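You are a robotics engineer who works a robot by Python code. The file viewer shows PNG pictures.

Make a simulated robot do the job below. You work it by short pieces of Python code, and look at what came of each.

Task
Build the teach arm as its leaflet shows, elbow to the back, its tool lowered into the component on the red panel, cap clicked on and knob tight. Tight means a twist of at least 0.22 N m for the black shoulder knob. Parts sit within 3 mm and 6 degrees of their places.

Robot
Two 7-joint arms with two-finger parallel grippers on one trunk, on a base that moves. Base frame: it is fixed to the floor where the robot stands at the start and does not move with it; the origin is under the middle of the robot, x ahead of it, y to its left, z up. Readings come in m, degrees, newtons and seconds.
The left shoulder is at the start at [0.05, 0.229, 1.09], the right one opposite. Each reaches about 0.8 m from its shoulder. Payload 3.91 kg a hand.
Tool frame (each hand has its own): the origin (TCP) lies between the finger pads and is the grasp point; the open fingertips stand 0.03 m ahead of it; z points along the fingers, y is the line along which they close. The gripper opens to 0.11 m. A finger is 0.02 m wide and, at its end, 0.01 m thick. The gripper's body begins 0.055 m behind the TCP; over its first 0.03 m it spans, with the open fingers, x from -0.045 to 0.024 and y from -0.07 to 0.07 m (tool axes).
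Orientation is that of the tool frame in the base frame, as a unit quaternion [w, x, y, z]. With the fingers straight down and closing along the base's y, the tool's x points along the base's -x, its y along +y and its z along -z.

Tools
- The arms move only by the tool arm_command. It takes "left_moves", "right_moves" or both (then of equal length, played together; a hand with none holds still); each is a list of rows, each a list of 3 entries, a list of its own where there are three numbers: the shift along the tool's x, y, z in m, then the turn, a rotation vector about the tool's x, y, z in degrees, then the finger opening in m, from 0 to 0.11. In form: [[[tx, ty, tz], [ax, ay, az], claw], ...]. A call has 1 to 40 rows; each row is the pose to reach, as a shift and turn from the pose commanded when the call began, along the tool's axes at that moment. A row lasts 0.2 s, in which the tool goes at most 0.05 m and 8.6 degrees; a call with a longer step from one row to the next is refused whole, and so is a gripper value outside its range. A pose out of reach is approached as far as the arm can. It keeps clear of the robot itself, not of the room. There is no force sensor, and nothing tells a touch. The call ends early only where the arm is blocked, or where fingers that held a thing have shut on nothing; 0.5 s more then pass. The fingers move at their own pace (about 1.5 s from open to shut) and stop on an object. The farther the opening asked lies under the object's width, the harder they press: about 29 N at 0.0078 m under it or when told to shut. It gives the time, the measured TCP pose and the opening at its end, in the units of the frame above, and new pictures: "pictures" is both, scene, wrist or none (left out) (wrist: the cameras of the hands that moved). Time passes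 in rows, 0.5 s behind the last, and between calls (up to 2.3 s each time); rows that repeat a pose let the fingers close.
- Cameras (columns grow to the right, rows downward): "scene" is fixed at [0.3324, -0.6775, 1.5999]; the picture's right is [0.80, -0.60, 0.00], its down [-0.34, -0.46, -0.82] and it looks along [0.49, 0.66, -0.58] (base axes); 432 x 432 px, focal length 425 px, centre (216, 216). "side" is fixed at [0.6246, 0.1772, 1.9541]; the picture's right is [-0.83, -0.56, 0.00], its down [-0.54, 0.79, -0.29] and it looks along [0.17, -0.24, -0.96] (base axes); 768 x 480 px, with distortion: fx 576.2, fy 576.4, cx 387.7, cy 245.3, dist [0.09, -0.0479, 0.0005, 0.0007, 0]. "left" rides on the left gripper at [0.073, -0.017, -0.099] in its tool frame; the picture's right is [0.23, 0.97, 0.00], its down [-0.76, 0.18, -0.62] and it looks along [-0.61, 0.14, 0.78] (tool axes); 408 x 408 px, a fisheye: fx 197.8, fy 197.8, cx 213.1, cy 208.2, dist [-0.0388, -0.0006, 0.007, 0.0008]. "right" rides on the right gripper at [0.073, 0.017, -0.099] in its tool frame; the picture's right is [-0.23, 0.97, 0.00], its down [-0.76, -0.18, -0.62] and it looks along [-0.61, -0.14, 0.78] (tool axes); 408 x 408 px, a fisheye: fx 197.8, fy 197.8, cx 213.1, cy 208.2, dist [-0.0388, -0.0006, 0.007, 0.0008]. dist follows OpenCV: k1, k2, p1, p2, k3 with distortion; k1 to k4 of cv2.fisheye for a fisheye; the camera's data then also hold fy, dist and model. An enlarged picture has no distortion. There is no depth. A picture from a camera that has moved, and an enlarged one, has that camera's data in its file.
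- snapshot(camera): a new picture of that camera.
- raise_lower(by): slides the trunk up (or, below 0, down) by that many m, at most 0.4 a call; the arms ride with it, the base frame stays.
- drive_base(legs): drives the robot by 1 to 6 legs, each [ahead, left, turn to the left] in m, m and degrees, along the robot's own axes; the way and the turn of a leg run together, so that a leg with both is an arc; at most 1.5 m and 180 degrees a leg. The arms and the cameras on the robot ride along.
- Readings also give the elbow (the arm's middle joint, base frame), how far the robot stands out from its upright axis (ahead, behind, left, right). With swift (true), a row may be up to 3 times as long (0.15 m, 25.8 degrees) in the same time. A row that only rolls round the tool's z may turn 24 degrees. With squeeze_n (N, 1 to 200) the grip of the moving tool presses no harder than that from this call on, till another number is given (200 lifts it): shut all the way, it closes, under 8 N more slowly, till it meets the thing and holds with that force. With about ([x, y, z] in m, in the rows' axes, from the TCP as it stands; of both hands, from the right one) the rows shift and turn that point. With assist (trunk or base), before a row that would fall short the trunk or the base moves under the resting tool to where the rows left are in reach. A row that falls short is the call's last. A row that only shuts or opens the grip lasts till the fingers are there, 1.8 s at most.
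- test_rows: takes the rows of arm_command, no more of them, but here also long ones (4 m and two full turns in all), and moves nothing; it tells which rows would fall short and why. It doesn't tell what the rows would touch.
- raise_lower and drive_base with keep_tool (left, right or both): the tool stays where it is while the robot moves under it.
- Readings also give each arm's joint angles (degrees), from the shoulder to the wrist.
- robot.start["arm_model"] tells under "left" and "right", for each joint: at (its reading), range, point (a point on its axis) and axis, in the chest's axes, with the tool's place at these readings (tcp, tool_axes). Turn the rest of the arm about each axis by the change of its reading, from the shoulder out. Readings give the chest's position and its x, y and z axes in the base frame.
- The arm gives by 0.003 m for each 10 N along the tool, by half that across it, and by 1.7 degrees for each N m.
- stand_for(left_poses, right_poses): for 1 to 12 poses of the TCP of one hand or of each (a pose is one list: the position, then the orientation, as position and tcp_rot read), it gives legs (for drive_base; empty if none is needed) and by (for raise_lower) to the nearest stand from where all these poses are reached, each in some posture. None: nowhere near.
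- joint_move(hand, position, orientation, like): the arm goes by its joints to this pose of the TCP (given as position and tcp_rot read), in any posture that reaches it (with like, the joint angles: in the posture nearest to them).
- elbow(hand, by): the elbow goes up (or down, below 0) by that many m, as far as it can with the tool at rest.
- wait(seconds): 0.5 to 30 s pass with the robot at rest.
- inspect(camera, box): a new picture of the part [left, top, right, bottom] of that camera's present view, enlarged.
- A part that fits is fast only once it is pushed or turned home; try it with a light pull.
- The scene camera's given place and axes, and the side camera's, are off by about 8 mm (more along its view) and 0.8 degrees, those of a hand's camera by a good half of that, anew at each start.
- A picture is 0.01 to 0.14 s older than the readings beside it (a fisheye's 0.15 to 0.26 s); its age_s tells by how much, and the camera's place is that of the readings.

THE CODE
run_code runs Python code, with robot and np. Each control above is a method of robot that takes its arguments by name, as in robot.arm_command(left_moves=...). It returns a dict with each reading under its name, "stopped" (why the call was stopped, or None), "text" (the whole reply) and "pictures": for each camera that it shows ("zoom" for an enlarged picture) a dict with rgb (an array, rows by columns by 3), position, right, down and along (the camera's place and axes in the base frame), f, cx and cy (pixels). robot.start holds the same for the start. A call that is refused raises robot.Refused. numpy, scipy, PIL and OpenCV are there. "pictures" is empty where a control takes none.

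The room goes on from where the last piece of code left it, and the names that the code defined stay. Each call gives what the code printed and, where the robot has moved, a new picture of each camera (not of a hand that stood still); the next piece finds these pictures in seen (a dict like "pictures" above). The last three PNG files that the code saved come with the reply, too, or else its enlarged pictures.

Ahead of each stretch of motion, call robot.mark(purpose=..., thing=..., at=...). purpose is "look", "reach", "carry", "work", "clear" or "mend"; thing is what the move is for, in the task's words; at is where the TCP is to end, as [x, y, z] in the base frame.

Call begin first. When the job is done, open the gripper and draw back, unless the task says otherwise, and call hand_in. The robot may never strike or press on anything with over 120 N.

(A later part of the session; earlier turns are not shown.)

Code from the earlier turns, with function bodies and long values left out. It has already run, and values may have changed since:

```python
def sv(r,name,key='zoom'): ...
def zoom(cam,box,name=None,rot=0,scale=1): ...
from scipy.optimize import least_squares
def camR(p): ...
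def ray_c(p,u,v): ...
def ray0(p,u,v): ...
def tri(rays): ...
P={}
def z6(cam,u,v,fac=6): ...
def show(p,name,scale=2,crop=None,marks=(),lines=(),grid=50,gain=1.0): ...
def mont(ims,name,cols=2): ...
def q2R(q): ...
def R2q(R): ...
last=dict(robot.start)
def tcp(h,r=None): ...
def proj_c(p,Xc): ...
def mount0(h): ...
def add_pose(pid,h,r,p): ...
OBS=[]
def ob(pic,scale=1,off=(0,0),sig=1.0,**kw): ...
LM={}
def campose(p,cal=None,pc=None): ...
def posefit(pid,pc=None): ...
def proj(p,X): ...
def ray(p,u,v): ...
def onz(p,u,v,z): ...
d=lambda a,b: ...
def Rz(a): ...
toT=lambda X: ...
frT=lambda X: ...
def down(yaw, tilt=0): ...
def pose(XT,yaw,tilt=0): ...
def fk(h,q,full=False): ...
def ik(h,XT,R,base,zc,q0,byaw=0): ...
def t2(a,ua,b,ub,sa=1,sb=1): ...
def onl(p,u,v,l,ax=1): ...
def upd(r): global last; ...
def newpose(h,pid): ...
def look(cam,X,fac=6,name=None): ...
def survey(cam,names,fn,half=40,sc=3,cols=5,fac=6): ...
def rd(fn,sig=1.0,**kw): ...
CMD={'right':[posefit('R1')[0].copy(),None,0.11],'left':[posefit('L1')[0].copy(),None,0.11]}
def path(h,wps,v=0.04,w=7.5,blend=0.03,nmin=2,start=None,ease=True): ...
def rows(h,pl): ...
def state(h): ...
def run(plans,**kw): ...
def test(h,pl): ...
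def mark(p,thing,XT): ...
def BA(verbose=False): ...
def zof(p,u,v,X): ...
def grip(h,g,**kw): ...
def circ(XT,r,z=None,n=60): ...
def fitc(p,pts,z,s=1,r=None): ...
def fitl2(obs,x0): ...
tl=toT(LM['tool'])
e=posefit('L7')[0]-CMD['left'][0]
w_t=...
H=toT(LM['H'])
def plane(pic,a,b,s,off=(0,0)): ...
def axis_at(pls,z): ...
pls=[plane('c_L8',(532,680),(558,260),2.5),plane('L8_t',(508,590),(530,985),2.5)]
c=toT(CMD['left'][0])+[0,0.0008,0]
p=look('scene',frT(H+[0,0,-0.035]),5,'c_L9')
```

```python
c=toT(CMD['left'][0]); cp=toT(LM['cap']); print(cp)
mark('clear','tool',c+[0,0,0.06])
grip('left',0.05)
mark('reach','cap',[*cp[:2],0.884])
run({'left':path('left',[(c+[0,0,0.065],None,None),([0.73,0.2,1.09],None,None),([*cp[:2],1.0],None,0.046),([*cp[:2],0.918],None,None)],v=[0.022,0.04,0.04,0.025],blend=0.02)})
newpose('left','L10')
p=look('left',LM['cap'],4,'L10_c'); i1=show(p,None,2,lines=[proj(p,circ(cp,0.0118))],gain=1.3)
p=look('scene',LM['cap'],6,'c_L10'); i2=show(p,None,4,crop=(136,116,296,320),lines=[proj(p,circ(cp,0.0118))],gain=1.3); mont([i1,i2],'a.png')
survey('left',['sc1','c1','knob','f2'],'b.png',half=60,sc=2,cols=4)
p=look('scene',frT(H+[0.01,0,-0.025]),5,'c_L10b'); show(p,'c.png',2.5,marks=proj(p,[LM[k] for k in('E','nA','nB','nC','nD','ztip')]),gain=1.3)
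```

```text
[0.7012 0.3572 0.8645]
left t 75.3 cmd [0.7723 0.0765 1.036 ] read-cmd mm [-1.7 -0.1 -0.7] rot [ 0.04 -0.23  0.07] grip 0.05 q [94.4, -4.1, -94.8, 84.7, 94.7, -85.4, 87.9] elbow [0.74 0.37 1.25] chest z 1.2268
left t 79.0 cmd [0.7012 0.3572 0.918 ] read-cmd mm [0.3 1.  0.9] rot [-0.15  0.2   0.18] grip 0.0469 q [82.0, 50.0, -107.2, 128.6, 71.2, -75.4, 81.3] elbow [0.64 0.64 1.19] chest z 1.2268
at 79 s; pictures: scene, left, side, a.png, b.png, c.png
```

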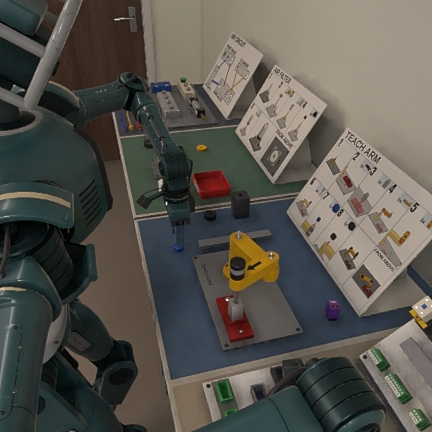

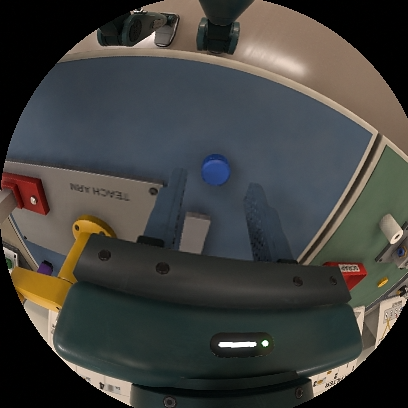

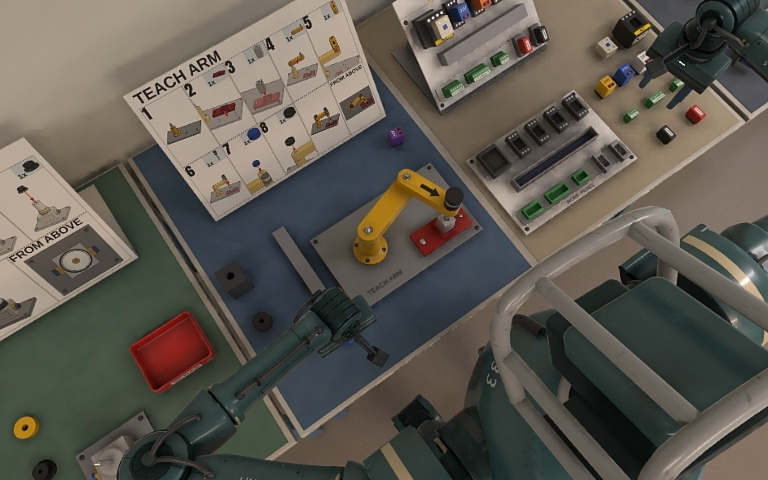

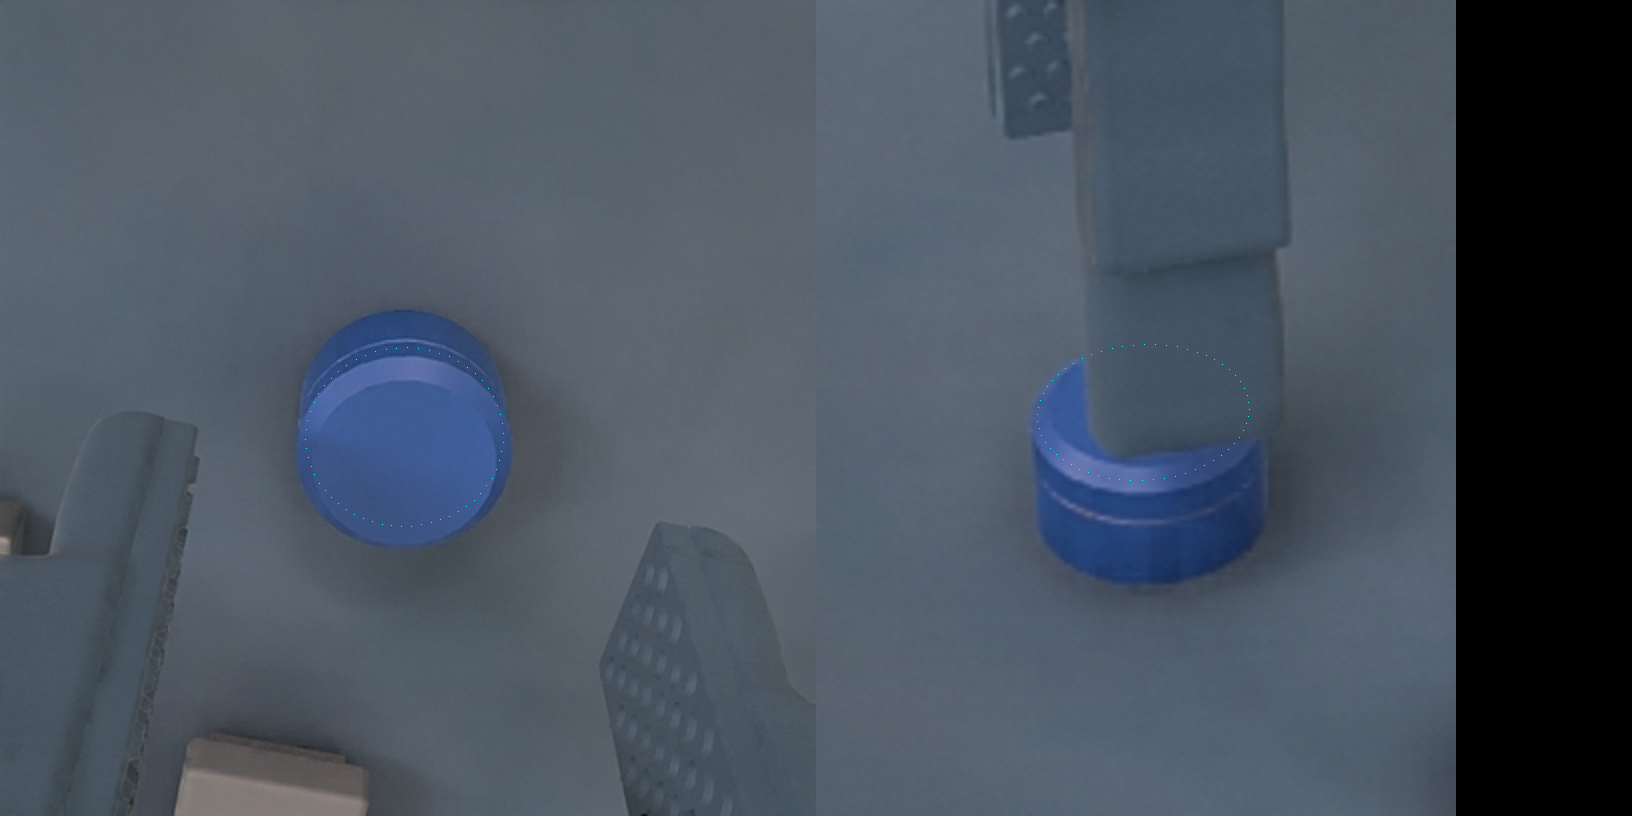

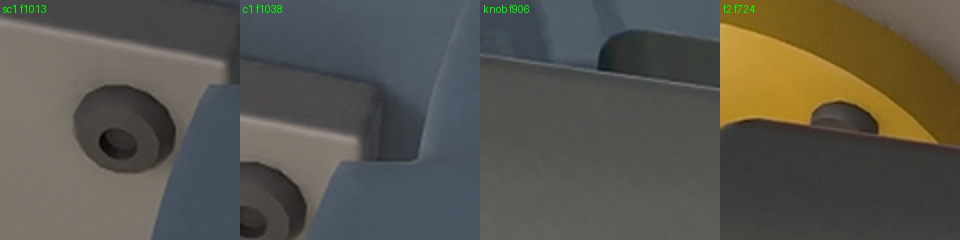

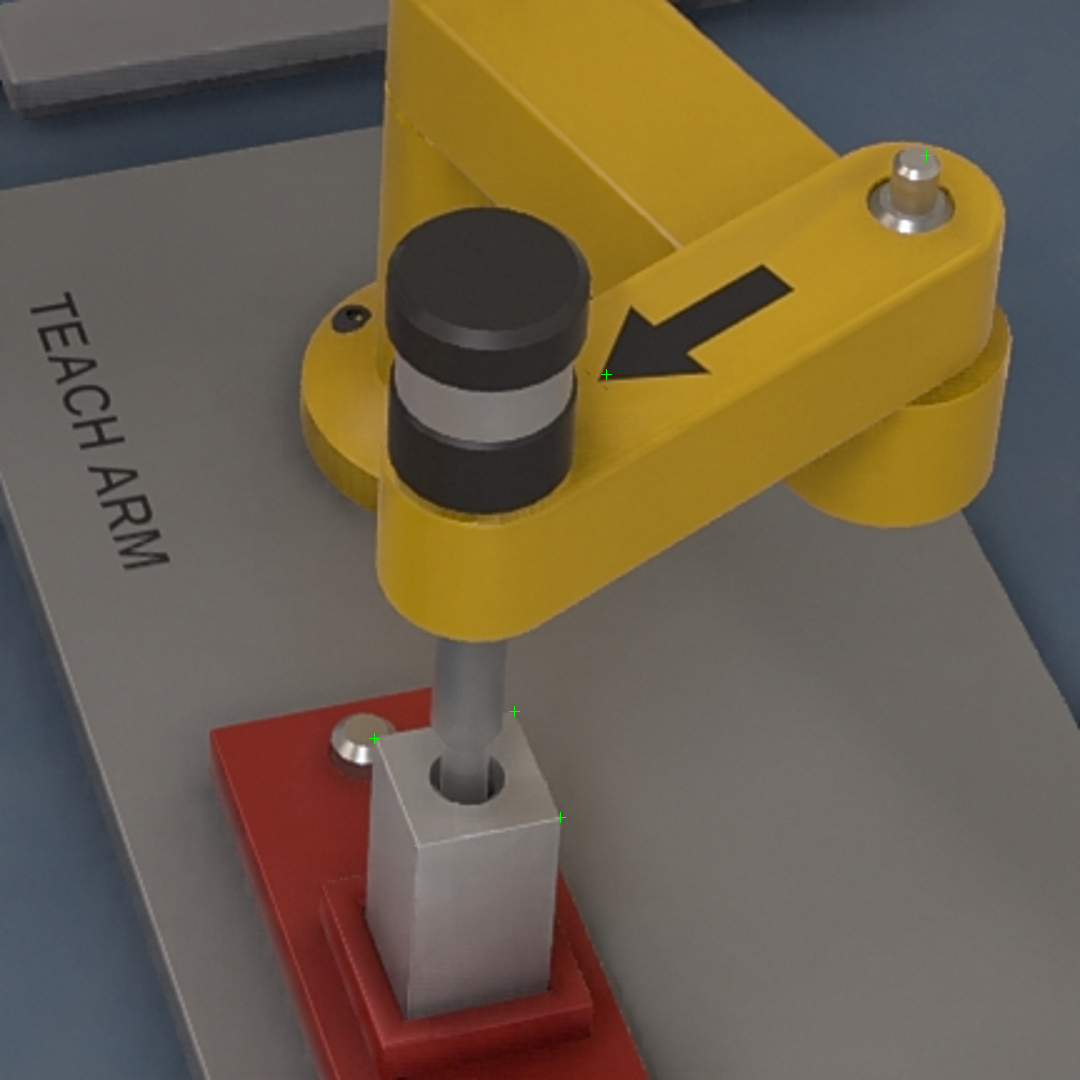

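```python
rd('b.png',sig=1.5,sc1=(118,143),c1=(357,137))
OBS[:]=[o for o in OBS if not(o[1]=='cap' and o[0]=='c_red')]
ob('L10_c',2,cap=(404,465)); ob('c_red',cap=(237,54))
p=look('side',LM['E'],6,'s_el2'); i1=show(p,None,4,crop=(324,180,444,330),marks=proj(p,[LM['E']]))
p=look('scene',LM['E'],6,'c_el2'); i2=show(p,None,4,crop=(156,156,276,306),marks=proj(p,[LM['E']]))
i3=show(P['c_red'],None,4,crop=(177,0,297,150),marks=[(237,54)],gain=1.3)
mont([i1,i2,i3],'a.png',3)
survey('left',['p1','pdot','sc4'],'b.png',half=60,sc=2,cols=4)
```

```text
at 79 s; pictures: a.png, b.png
```

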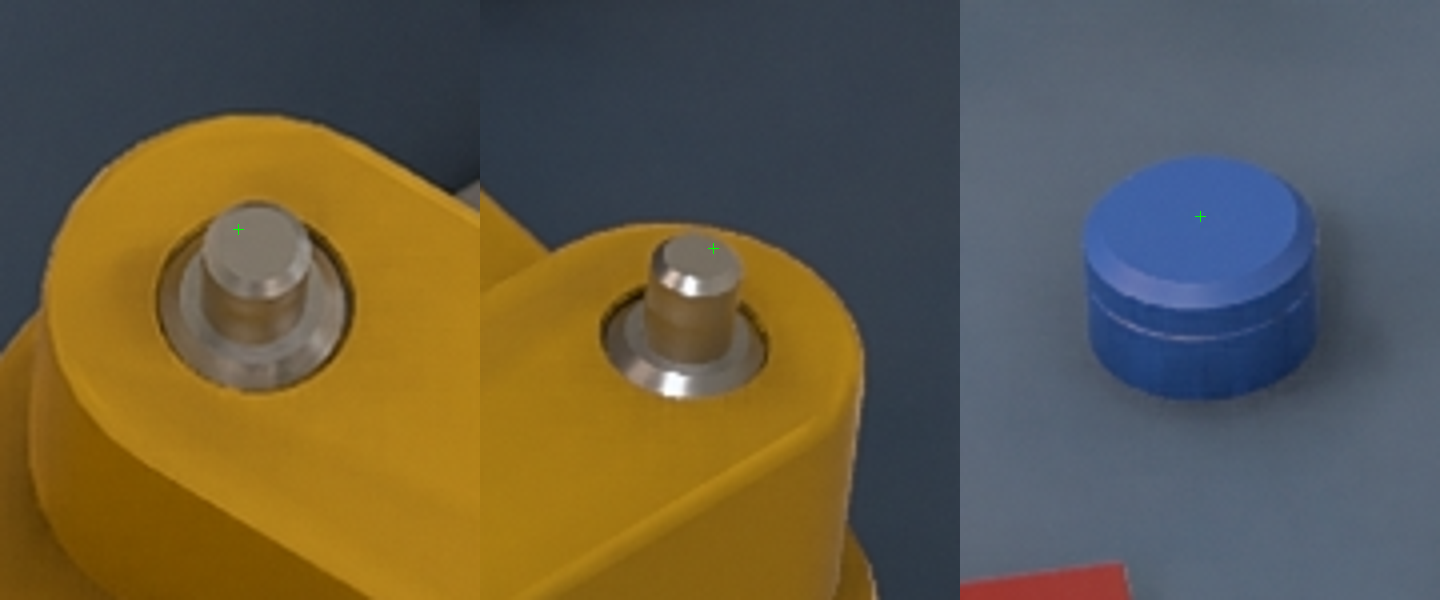

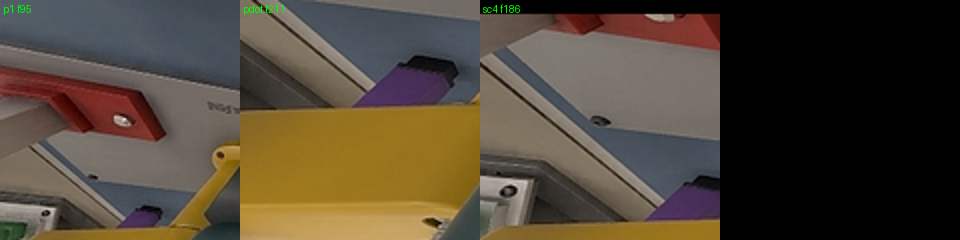

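```python
rd('b.png',sig=1.0,p1=(119,121))
ob('s_el2',4,(-324*4,-180*4),E2=(257,241)); ob('c_el2',4,(480-156*4,-156*4),E2=(697,254))
BA(); cp=toT(LM['cap']); E2=toT(LM['E2']); e=posefit('L10')[0]-CMD['left'][0]
print(cp,E2,'pose-cmd',toT(e)*1000,'ring z',zof(P['c_el2'],156+(686-480)/4,156+333/4,LM['E2']),'link top',zof(P['c_el2'],156+(684-480)/4,156+341/4,LM['E2']),'cap bottom',zof(P['c_red'],177+(1203-960)/4,325/4,LM['cap']))
CMD['left'][0]=CMD['left'][0]+e
assert abs(cp[2]-0.866)<0.002
mark('reach','cap',[*cp[:2],0.8845])
run({'left':path('left',[([*cp[:2],0.8845],None,0.04)],v=0.012)})
grip('left',0.0); zpick=toT(tcp('left')[0])[2]
assert 0.022<last['left_gripper_width']<0.029
mark('carry','cap',[*E2[:2],1.035])
run({'left':path('left',[([*cp[:2],0.93],None,None),([cp[0]+.02,cp[1]-.02,1.04],None,None),([0.83,0.2,1.085],None,None),([*E2[:2],1.082],None,None),([*E2[:2],1.05],None,None)],v=[0.022,0.04,0.04,0.03,0.012],blend=0.02)})
newpose('left','L11')
p=look('left',frT(E2+[0,0,0.005]),3,'L11_c'); show(p,'a.png',2.5,marks=proj(p,[LM[k] for k in('E2','stud','p1','sc4')]),gain=1.3)
p=look('scene',LM['E2'],6,'c_L11'); i2=show(p,None,5,crop=(146,126,286,296),marks=proj(p,[LM['E2']]),gain=1.3)
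p=look('side',LM['E2'],6,'s_L11'); i1=show(p,None,5,crop=(314,150,454,320),marks=proj(p,[LM['E2']]),gain=1.3); mont([i1,i2],'b.png')
survey('left',['p1','stud','sc4','sc1','sc2','f2'],'c.png',half=60,sc=2,cols=3)
```

```text
rms 0.55 bad [('s_sock', 'p2', [-0.1, 2.4]), ('s_R8', 'vh', [-1.0, 2.4]), ('R7_l1', 'p2', [1.3, 0.0]), ('L8_t', 'stud', [1.8, 1.2])] finger res [-0.7 -0.4  0.7  0.4 -0.8  0.8 -1.   1.6  1.3 -0.2  1.1  0.8 -0.5 -1.  -1.2  0.3]
scene [6.3 4.  0.5] [-0.82  0.25 -0.93] sd [1.1 1.1 1.2]
side [-2.4 -2.8  5.8] [ 0.55 -0.25  0.22] sd [1.5 1.4 1.1]
left [ 5.1 -4.2  0.7] [ 0.01 -0.05  0.11] sd [0.4 0.3 0.4]
right [-1.4 -0.1  3.3] [-0.08  0.27 -0.  ] sd [0.3 0.3 0.4]
sd p1 [0.2636 0.258  0.5328]
[0.7014 0.3573 0.8665] [0.8588 0.1114 1.0127] pose-cmd [-0.851   0.3939  0.3049] ring z 1.0034332129366625 link top 1.0024777019956534 cap bottom 0.8504310427483485
left t 80.2 cmd [0.7014 0.3573 0.8845] read-cmd mm [-0.6 -0.6 -0.5] rot [-0.06  0.34  0.18] grip 0.041 q [77.6, 48.5, -109.0, 125.2, 66.4, -72.4, 81.2] elbow [0.64 0.63 1.17] chest z 1.2268
left t 81.0 cmd [0.7014 0.3573 0.8845] read-cmd mm [-0.8 -0.9 -0.5] rot [-0.06  0.34  0.07] grip 0.0247 q [77.6, 48.5, -109.0, 125.2, 66.3, -72.4, 81.3] elbow [0.64 0.63 1.17] chest z 1.2268
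left t 84.8 cmd [0.8588 0.1114 1.05  ] read-cmd mm [ 1.5 -1.7  0.2] rot [-0.13  0.09  0.18] grip 0.0247 q [94.3, -2.0, -93.5, 69.1, 95.4, -88.2, 70.3] elbow [0.74 0.38 1.25] chest z 1.2262
at 85 s; pictures: scene, left, side, a.png, b.png, c.png
```

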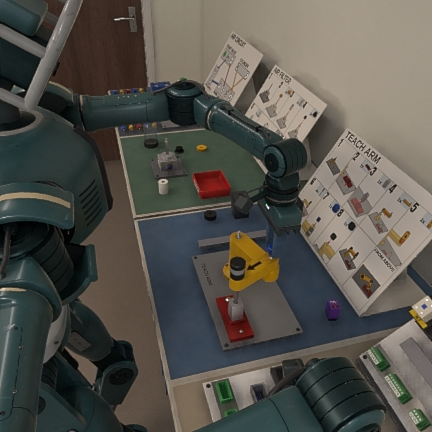

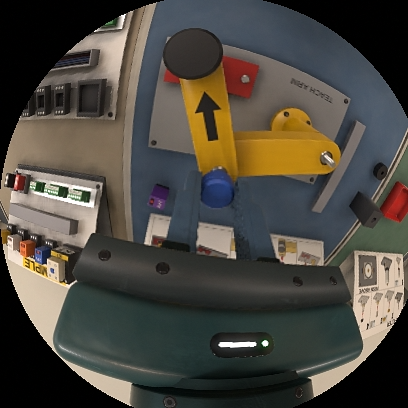

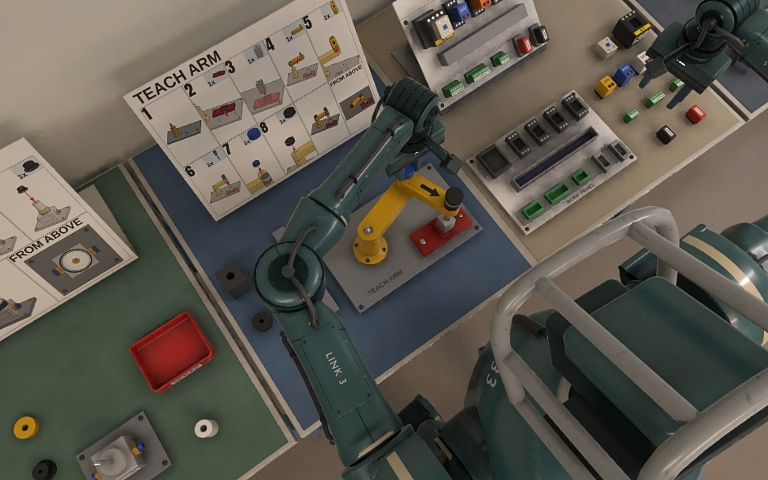

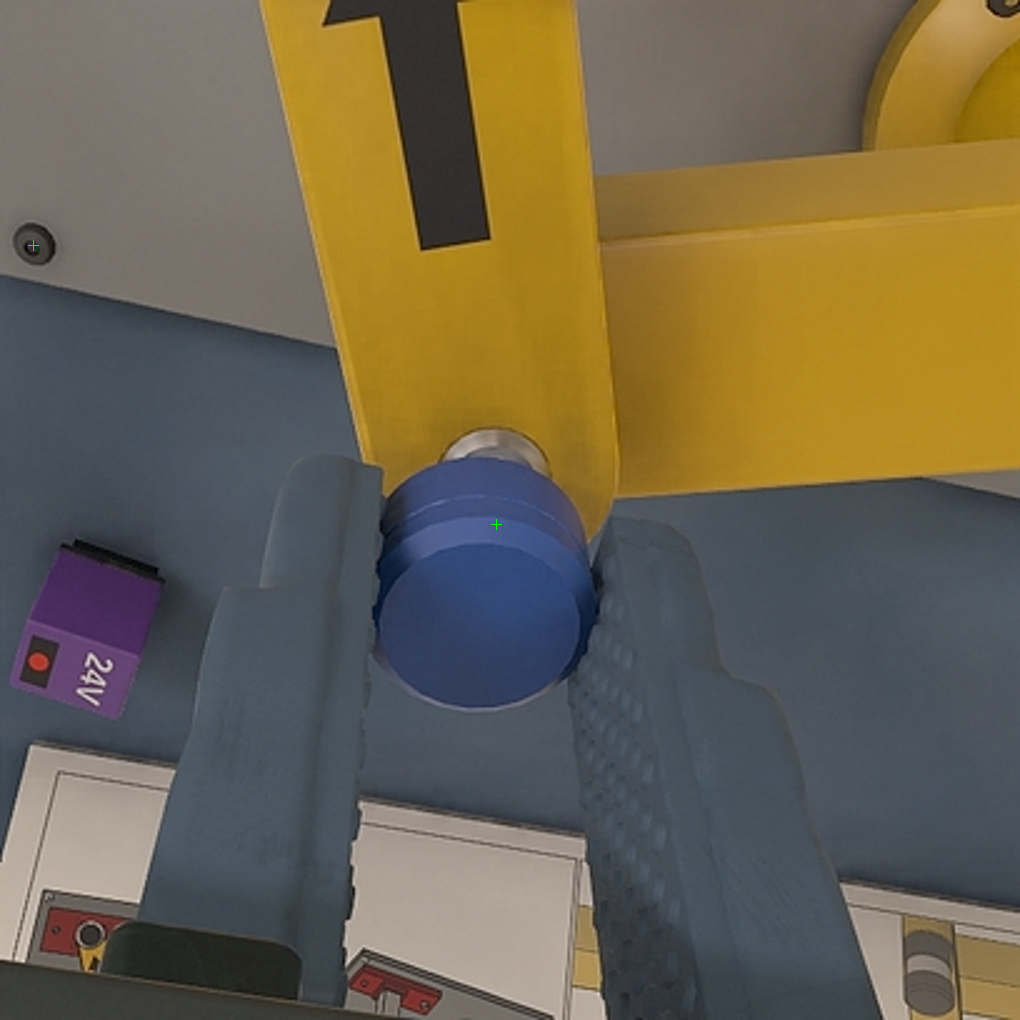

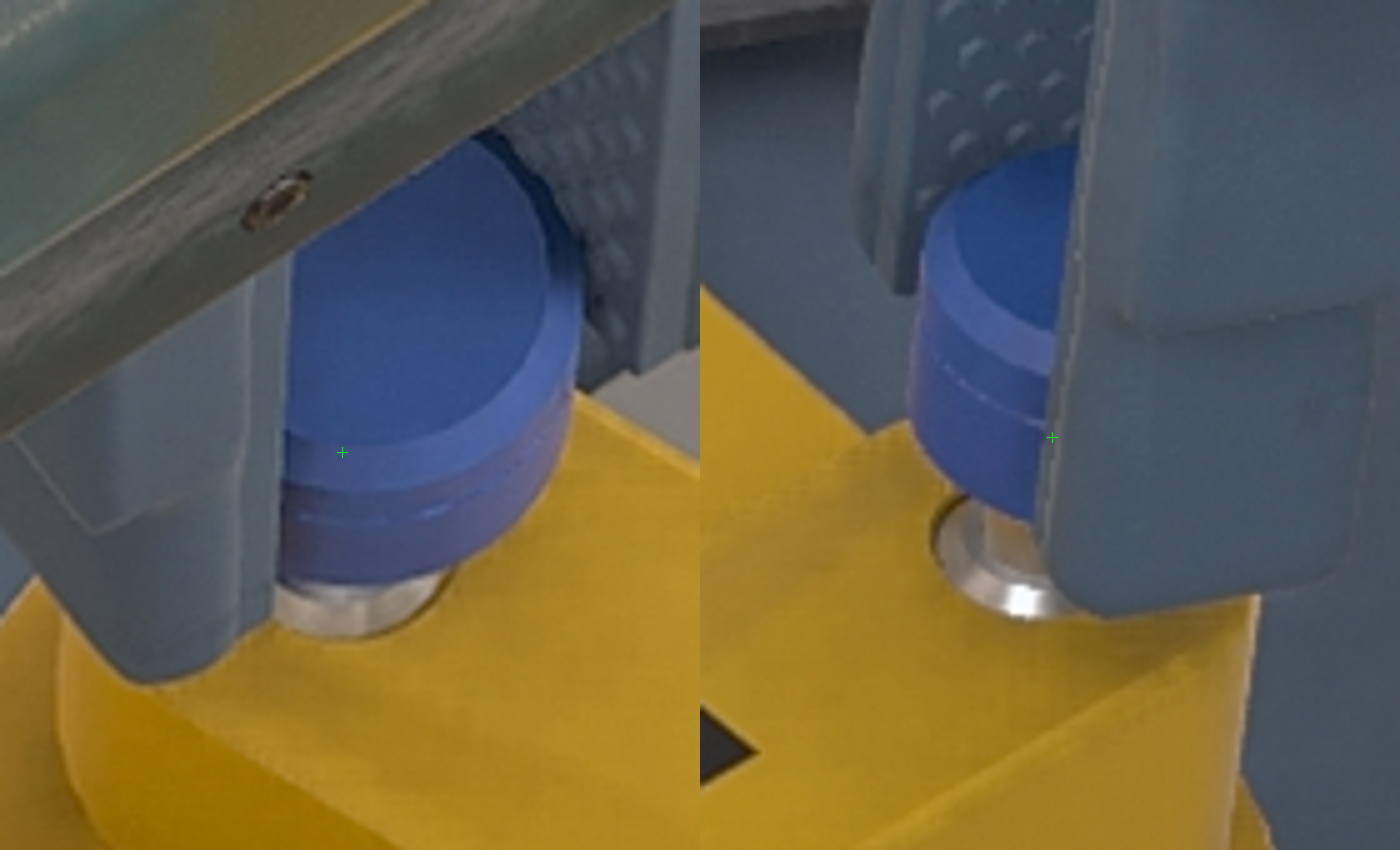

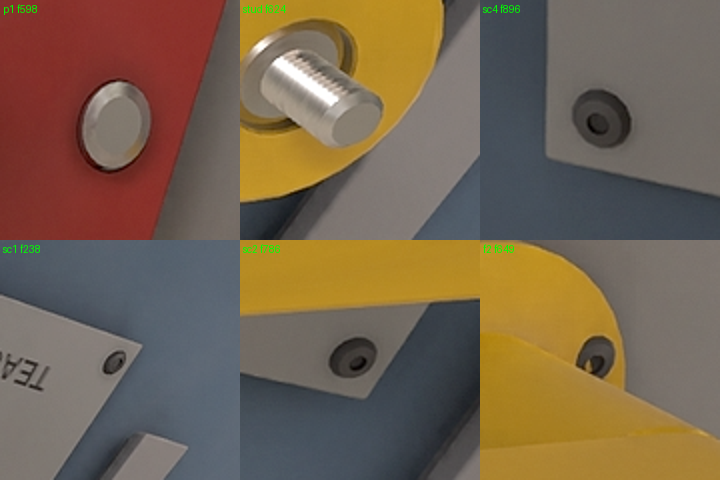

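```python
rd('c.png',sig=1.0,p1=(119,124),stud=(356,124),sc4=(597,124),sc1=(118,362),sc2=(358,361),f2=(597,363))
ob('L11_c',2.5,sig=0.6,pdot=(38,661))
BA(); E2=toT(LM['E2'])
def fit3(obs,x0,r=None):
    def f(x):
        return np.concatenate([[np.linalg.norm(toT(onz(P[pic],u/s+off[0],v/s+off[1],x[2]))[:2]-x[:2])-(r or x[3]) for u,v in pts] for pic,s,off,pts in obs])*1000
    so=least_squares(f,x0,x_scale=.001); return so.x,so.fun.round(2)
CT,rs=fit3([('L11_c',2.5,(0,0),[(380,625),(579,622),(482,545),(478,706),(410,568),(550,681)]),('s_L11',5,(314,150),[(475,140),(547,260),(510,380),(370,447),(295,430)]),('c_L11',5,(146-140,126),[(957,232),(985,297),(1050,331),(985,178),(1070,148)])],[*E2[:2],1.033,0.011])
print(CT,rs,'E2',E2,toT(posefit('L11')[0]),zpick)
print(fit3([('L11_c',2.5,(0,0),[(446,455),(468,434),(497,428),(528,438),(549,465)]),('s_L11',5,(314,150),[(280,630),(340,641),(410,617),(452,570)]),('c_L11',5,(146-140,126),[(931,545),(945,508),(960,596),(1025,620)])],[*E2[:2],1.002,0.008]))
```

```text
rms 0.55 bad [('s_sock', 'p2', [-0.1, 2.4]), ('s_R8', 'vh', [-1.0, 2.4]), ('R7_l1', 'p2', [1.3, 0.0]), ('L8_t', 'stud', [1.7, 1.2])] finger res [-0.7 -0.4  0.7  0.4 -0.8  0.8 -1.1  1.6  1.3 -0.1  1.2  0.9 -0.6 -0.9 -1.3  0.4]
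scene [6.4 3.8 0.6] [-0.82  0.24 -0.92] sd [1.1 1.1 1.2]
side [-2.2 -2.8  6. ] [ 0.54 -0.25  0.22] sd [1.4 1.3 1.1]
left [ 5.2 -4.2  0.6] [ 0.   -0.04  0.11] sd [0.4 0.3 0.4]
right [-1.4 -0.1  3.3] [-0.08  0.27 -0.01] sd [0.3 0.3 0.4]
sd p1 [0.2582 0.2533 0.5222]
[0.861  0.1095 1.0315 0.011 ] [-0.28  0.26 -0.36  0.07 -0.36  0.23  0.18  0.27  0.28  0.16 -0.29  0.01  0.34 -0.08 -0.06 -0.38] E2 [0.8589 0.1114 1.0127] [0.8601 0.1096 1.0496] 0.884
(array([0.8586, 0.1116, 1.0018, 0.0073]), array([-0.15,  0.15,  0.18,  0.09,  0.05, -0.  , -0.2 , -0.29, -0.  , -0.08,  0.13,  0.1 ,  0.02]))
at 85 s; pictures: none, as the robot has not moved
```

```python
c=toT(CMD['left'][0])+[-0.0022,0.002,0]
mark('carry','cap',c+[0,0,-0.004])
run({'left':path('left',[(c+[0,0,-0.001],None,None),(c+[0,0,-0.004],None,None)],v=0.002,blend=0.0005,ease=False)})
def capviews(tag):
    newpose('left',tag)
    p=look('left',frT(E2+[0,0,0.005]),3,tag+'_c'); show(p,'a.png',2.5,gain=1.3)
    p=look('scene',LM['E2'],6,'c_'+tag); i2=show(p,None,5,crop=(146,126,286,296),gain=1.3)
    p=look('side',LM['E2'],6,'s_'+tag); i1=show(p,None,5,crop=(314,150,454,320),gain=1.3); mont([i1,i2],'b.png')
    print(toT(posefit(tag)[0]))
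capviews('L12')
```

```text
left t 85.9 cmd [0.8566 0.1134 1.046 ] read-cmd mm [ 1.9 -2.1  0.3] rot [-0.13  0.09  0.07] grip 0.0247 q [93.9, -1.4, -93.7, 70.1, 95.1, -87.8, 70.8] elbow [0.74 0.39 1.25] chest z 1.2262
[0.8587 0.1117 1.0451]
at 86 s; pictures: scene, left, side, a.png, b.png
```

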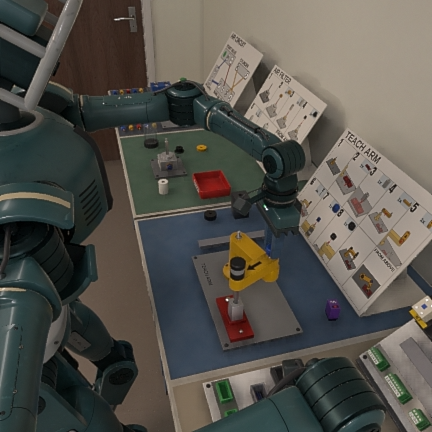

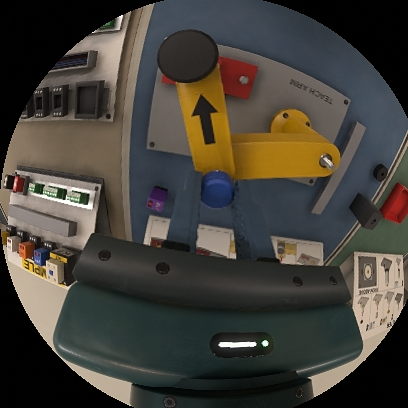

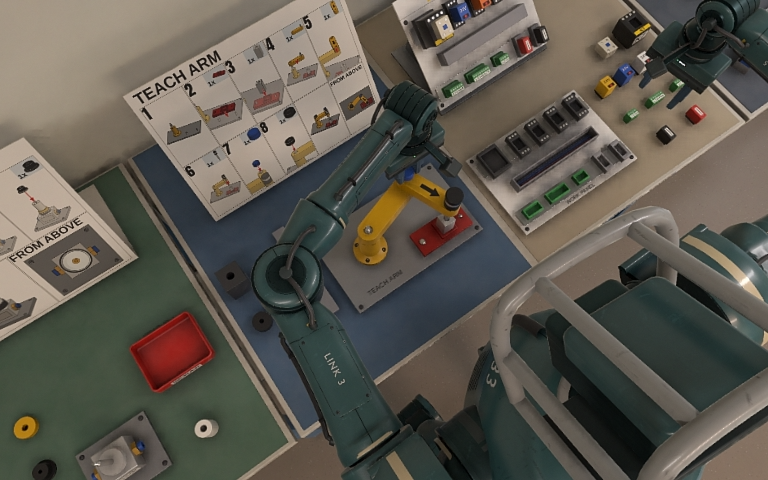

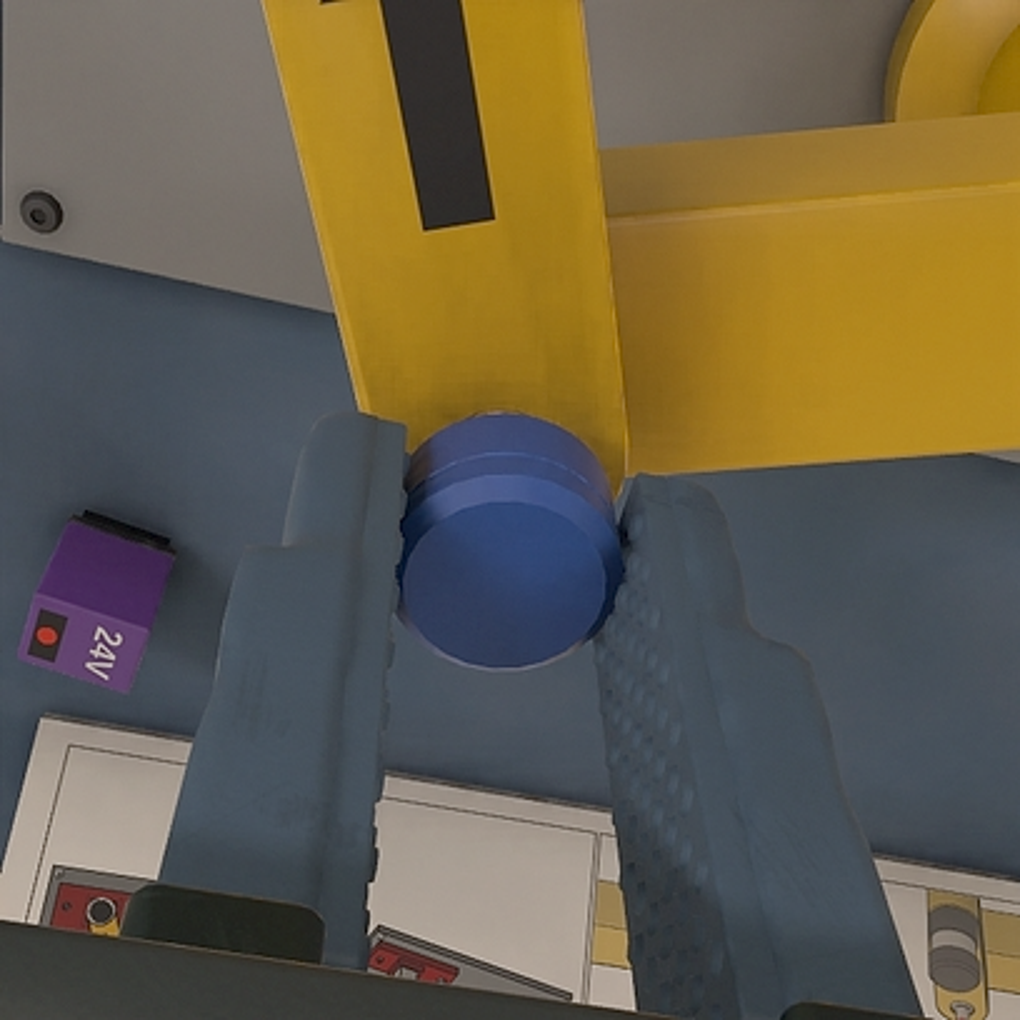

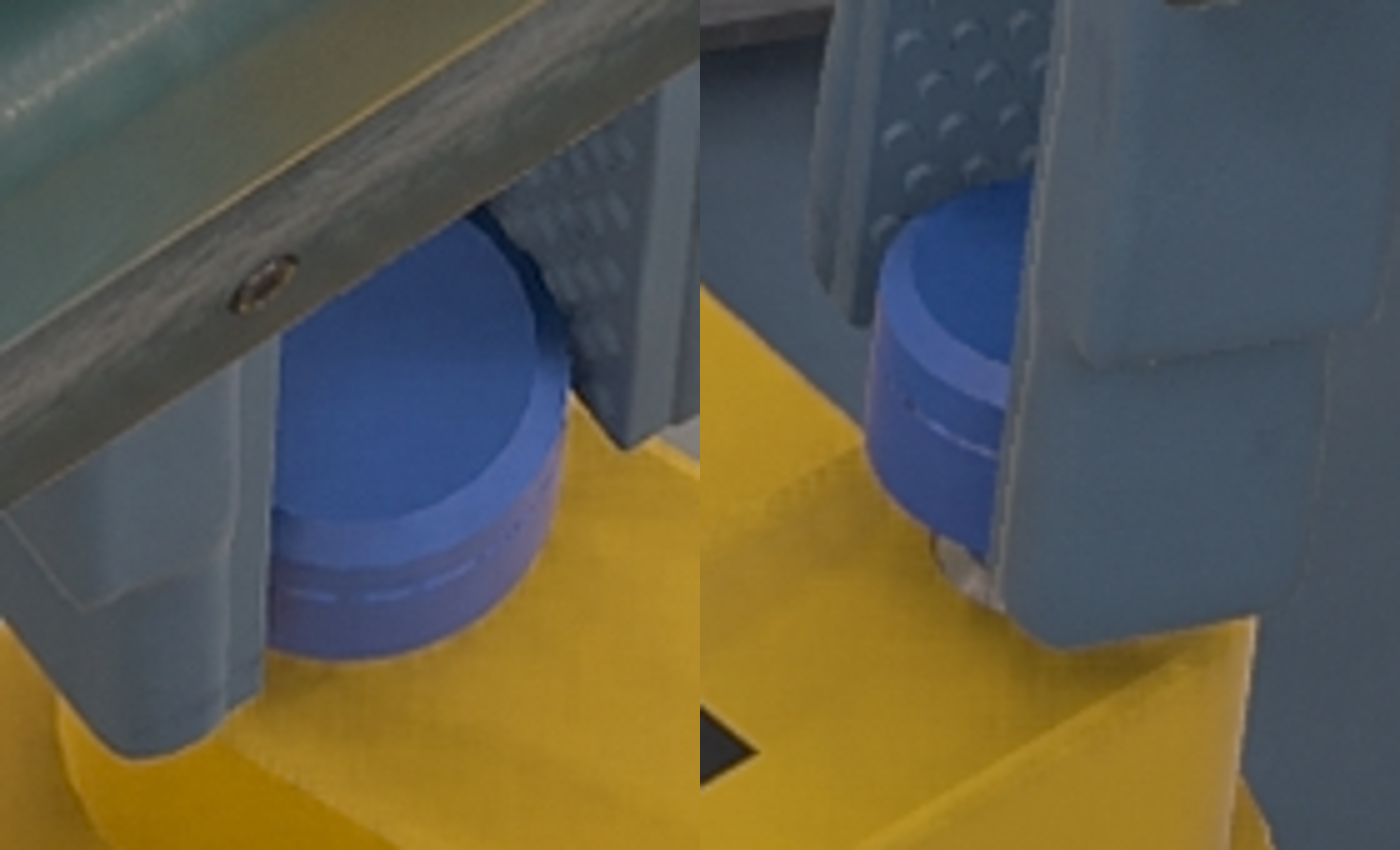

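```python
c=toT(CMD['left'][0])
mark('work','cap',[*c[:2],1.037])
run({'left':path('left',[([*c[:2],1.030],None,None)],v=0.003)})
capviews('L13')
```

```text
left t 87.5 cmd [0.8566 0.1134 1.03  ] read-cmd mm [ 0.3 -2.4  5.1] rot [-0.2  -0.15  0.29] grip 0.0247 q [92.9, -1.4, -94.0, 70.3, 94.1, -87.0, 71.0] elbow [0.74 0.39 1.24] chest z 1.2262
[0.8572 0.1115 1.0348]
at 88 s; pictures: scene, left, side, a.png, b.png
```

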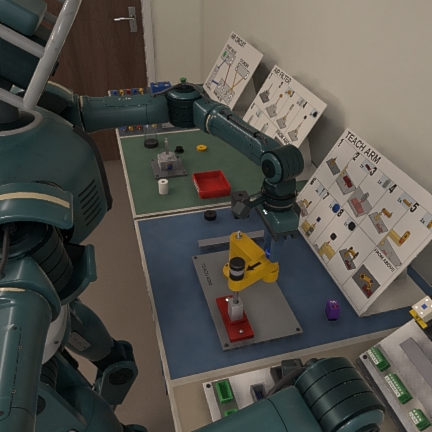

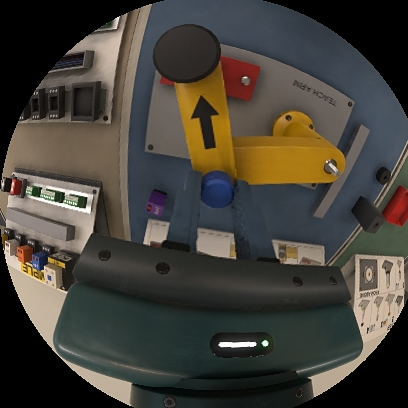

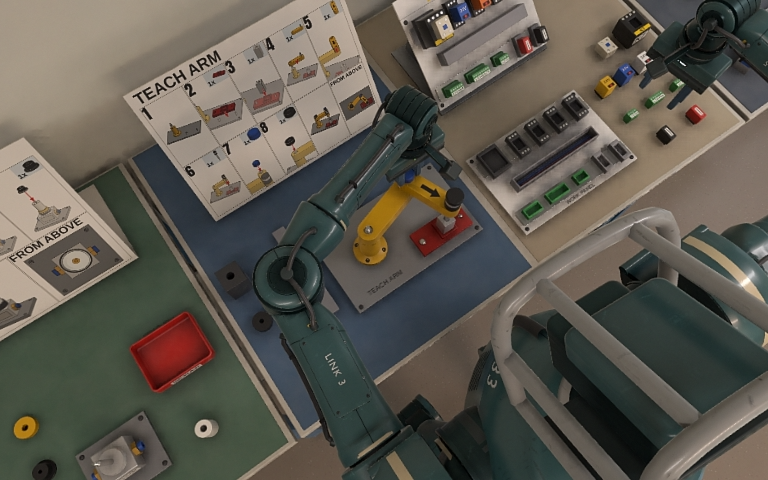

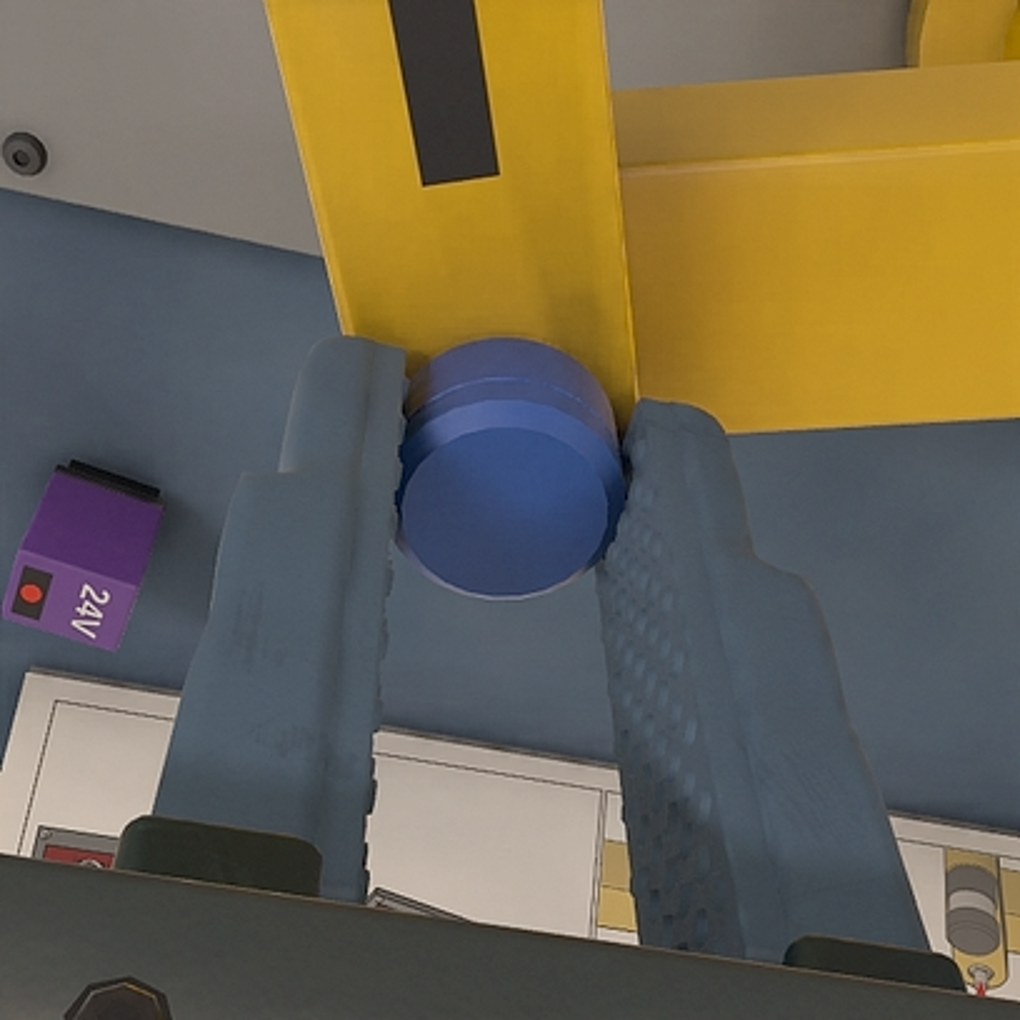

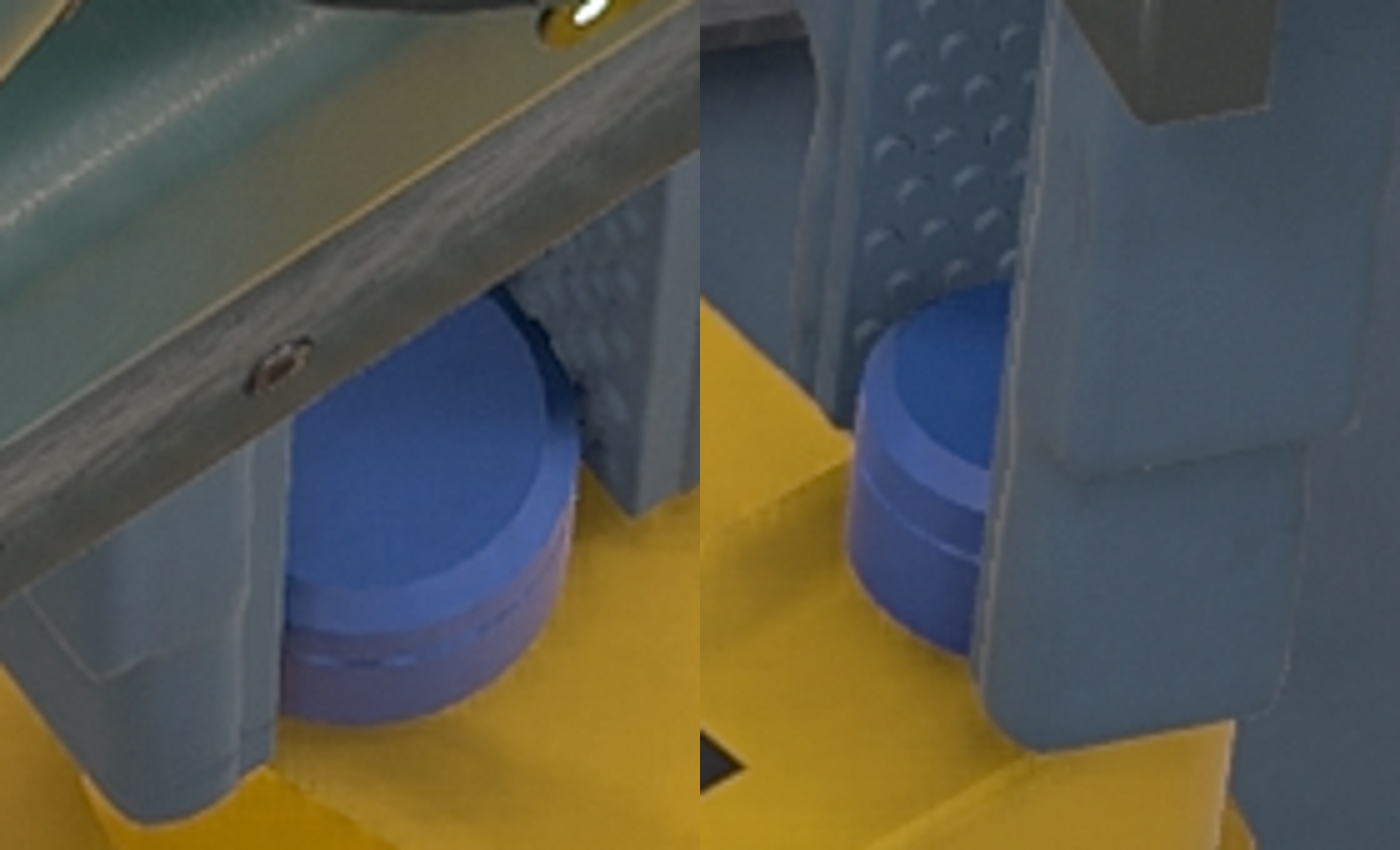

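```python
mark('work','cap',[*c[:2],1.040])
run({'left':path('left',[([c[0]+0.0008,c[1],1.0405],None,None)],v=0.003)})
capviews('L14')
for k in ('c_L12','c_L13','c_L14'): pass
mont([show(P[k],None,3,crop=(60,130,290,360),gain=1.3) for k in ('c_L13','c_L14')],'c.png')
```

```text
left t 88.9 cmd [0.8574 0.1134 1.0405] read-cmd mm [ 1.1 -0.3 -2.6] rot [-0.11 -0.02  0.29] grip 0.0247 q [93.1, -1.2, -93.8, 70.5, 94.2, -87.4, 71.1] elbow [0.74 0.39 1.24] chest z 1.2252
[0.8583 0.1129 1.0374]
at 89 s; pictures: scene, side, a.png, b.png, c.png
```

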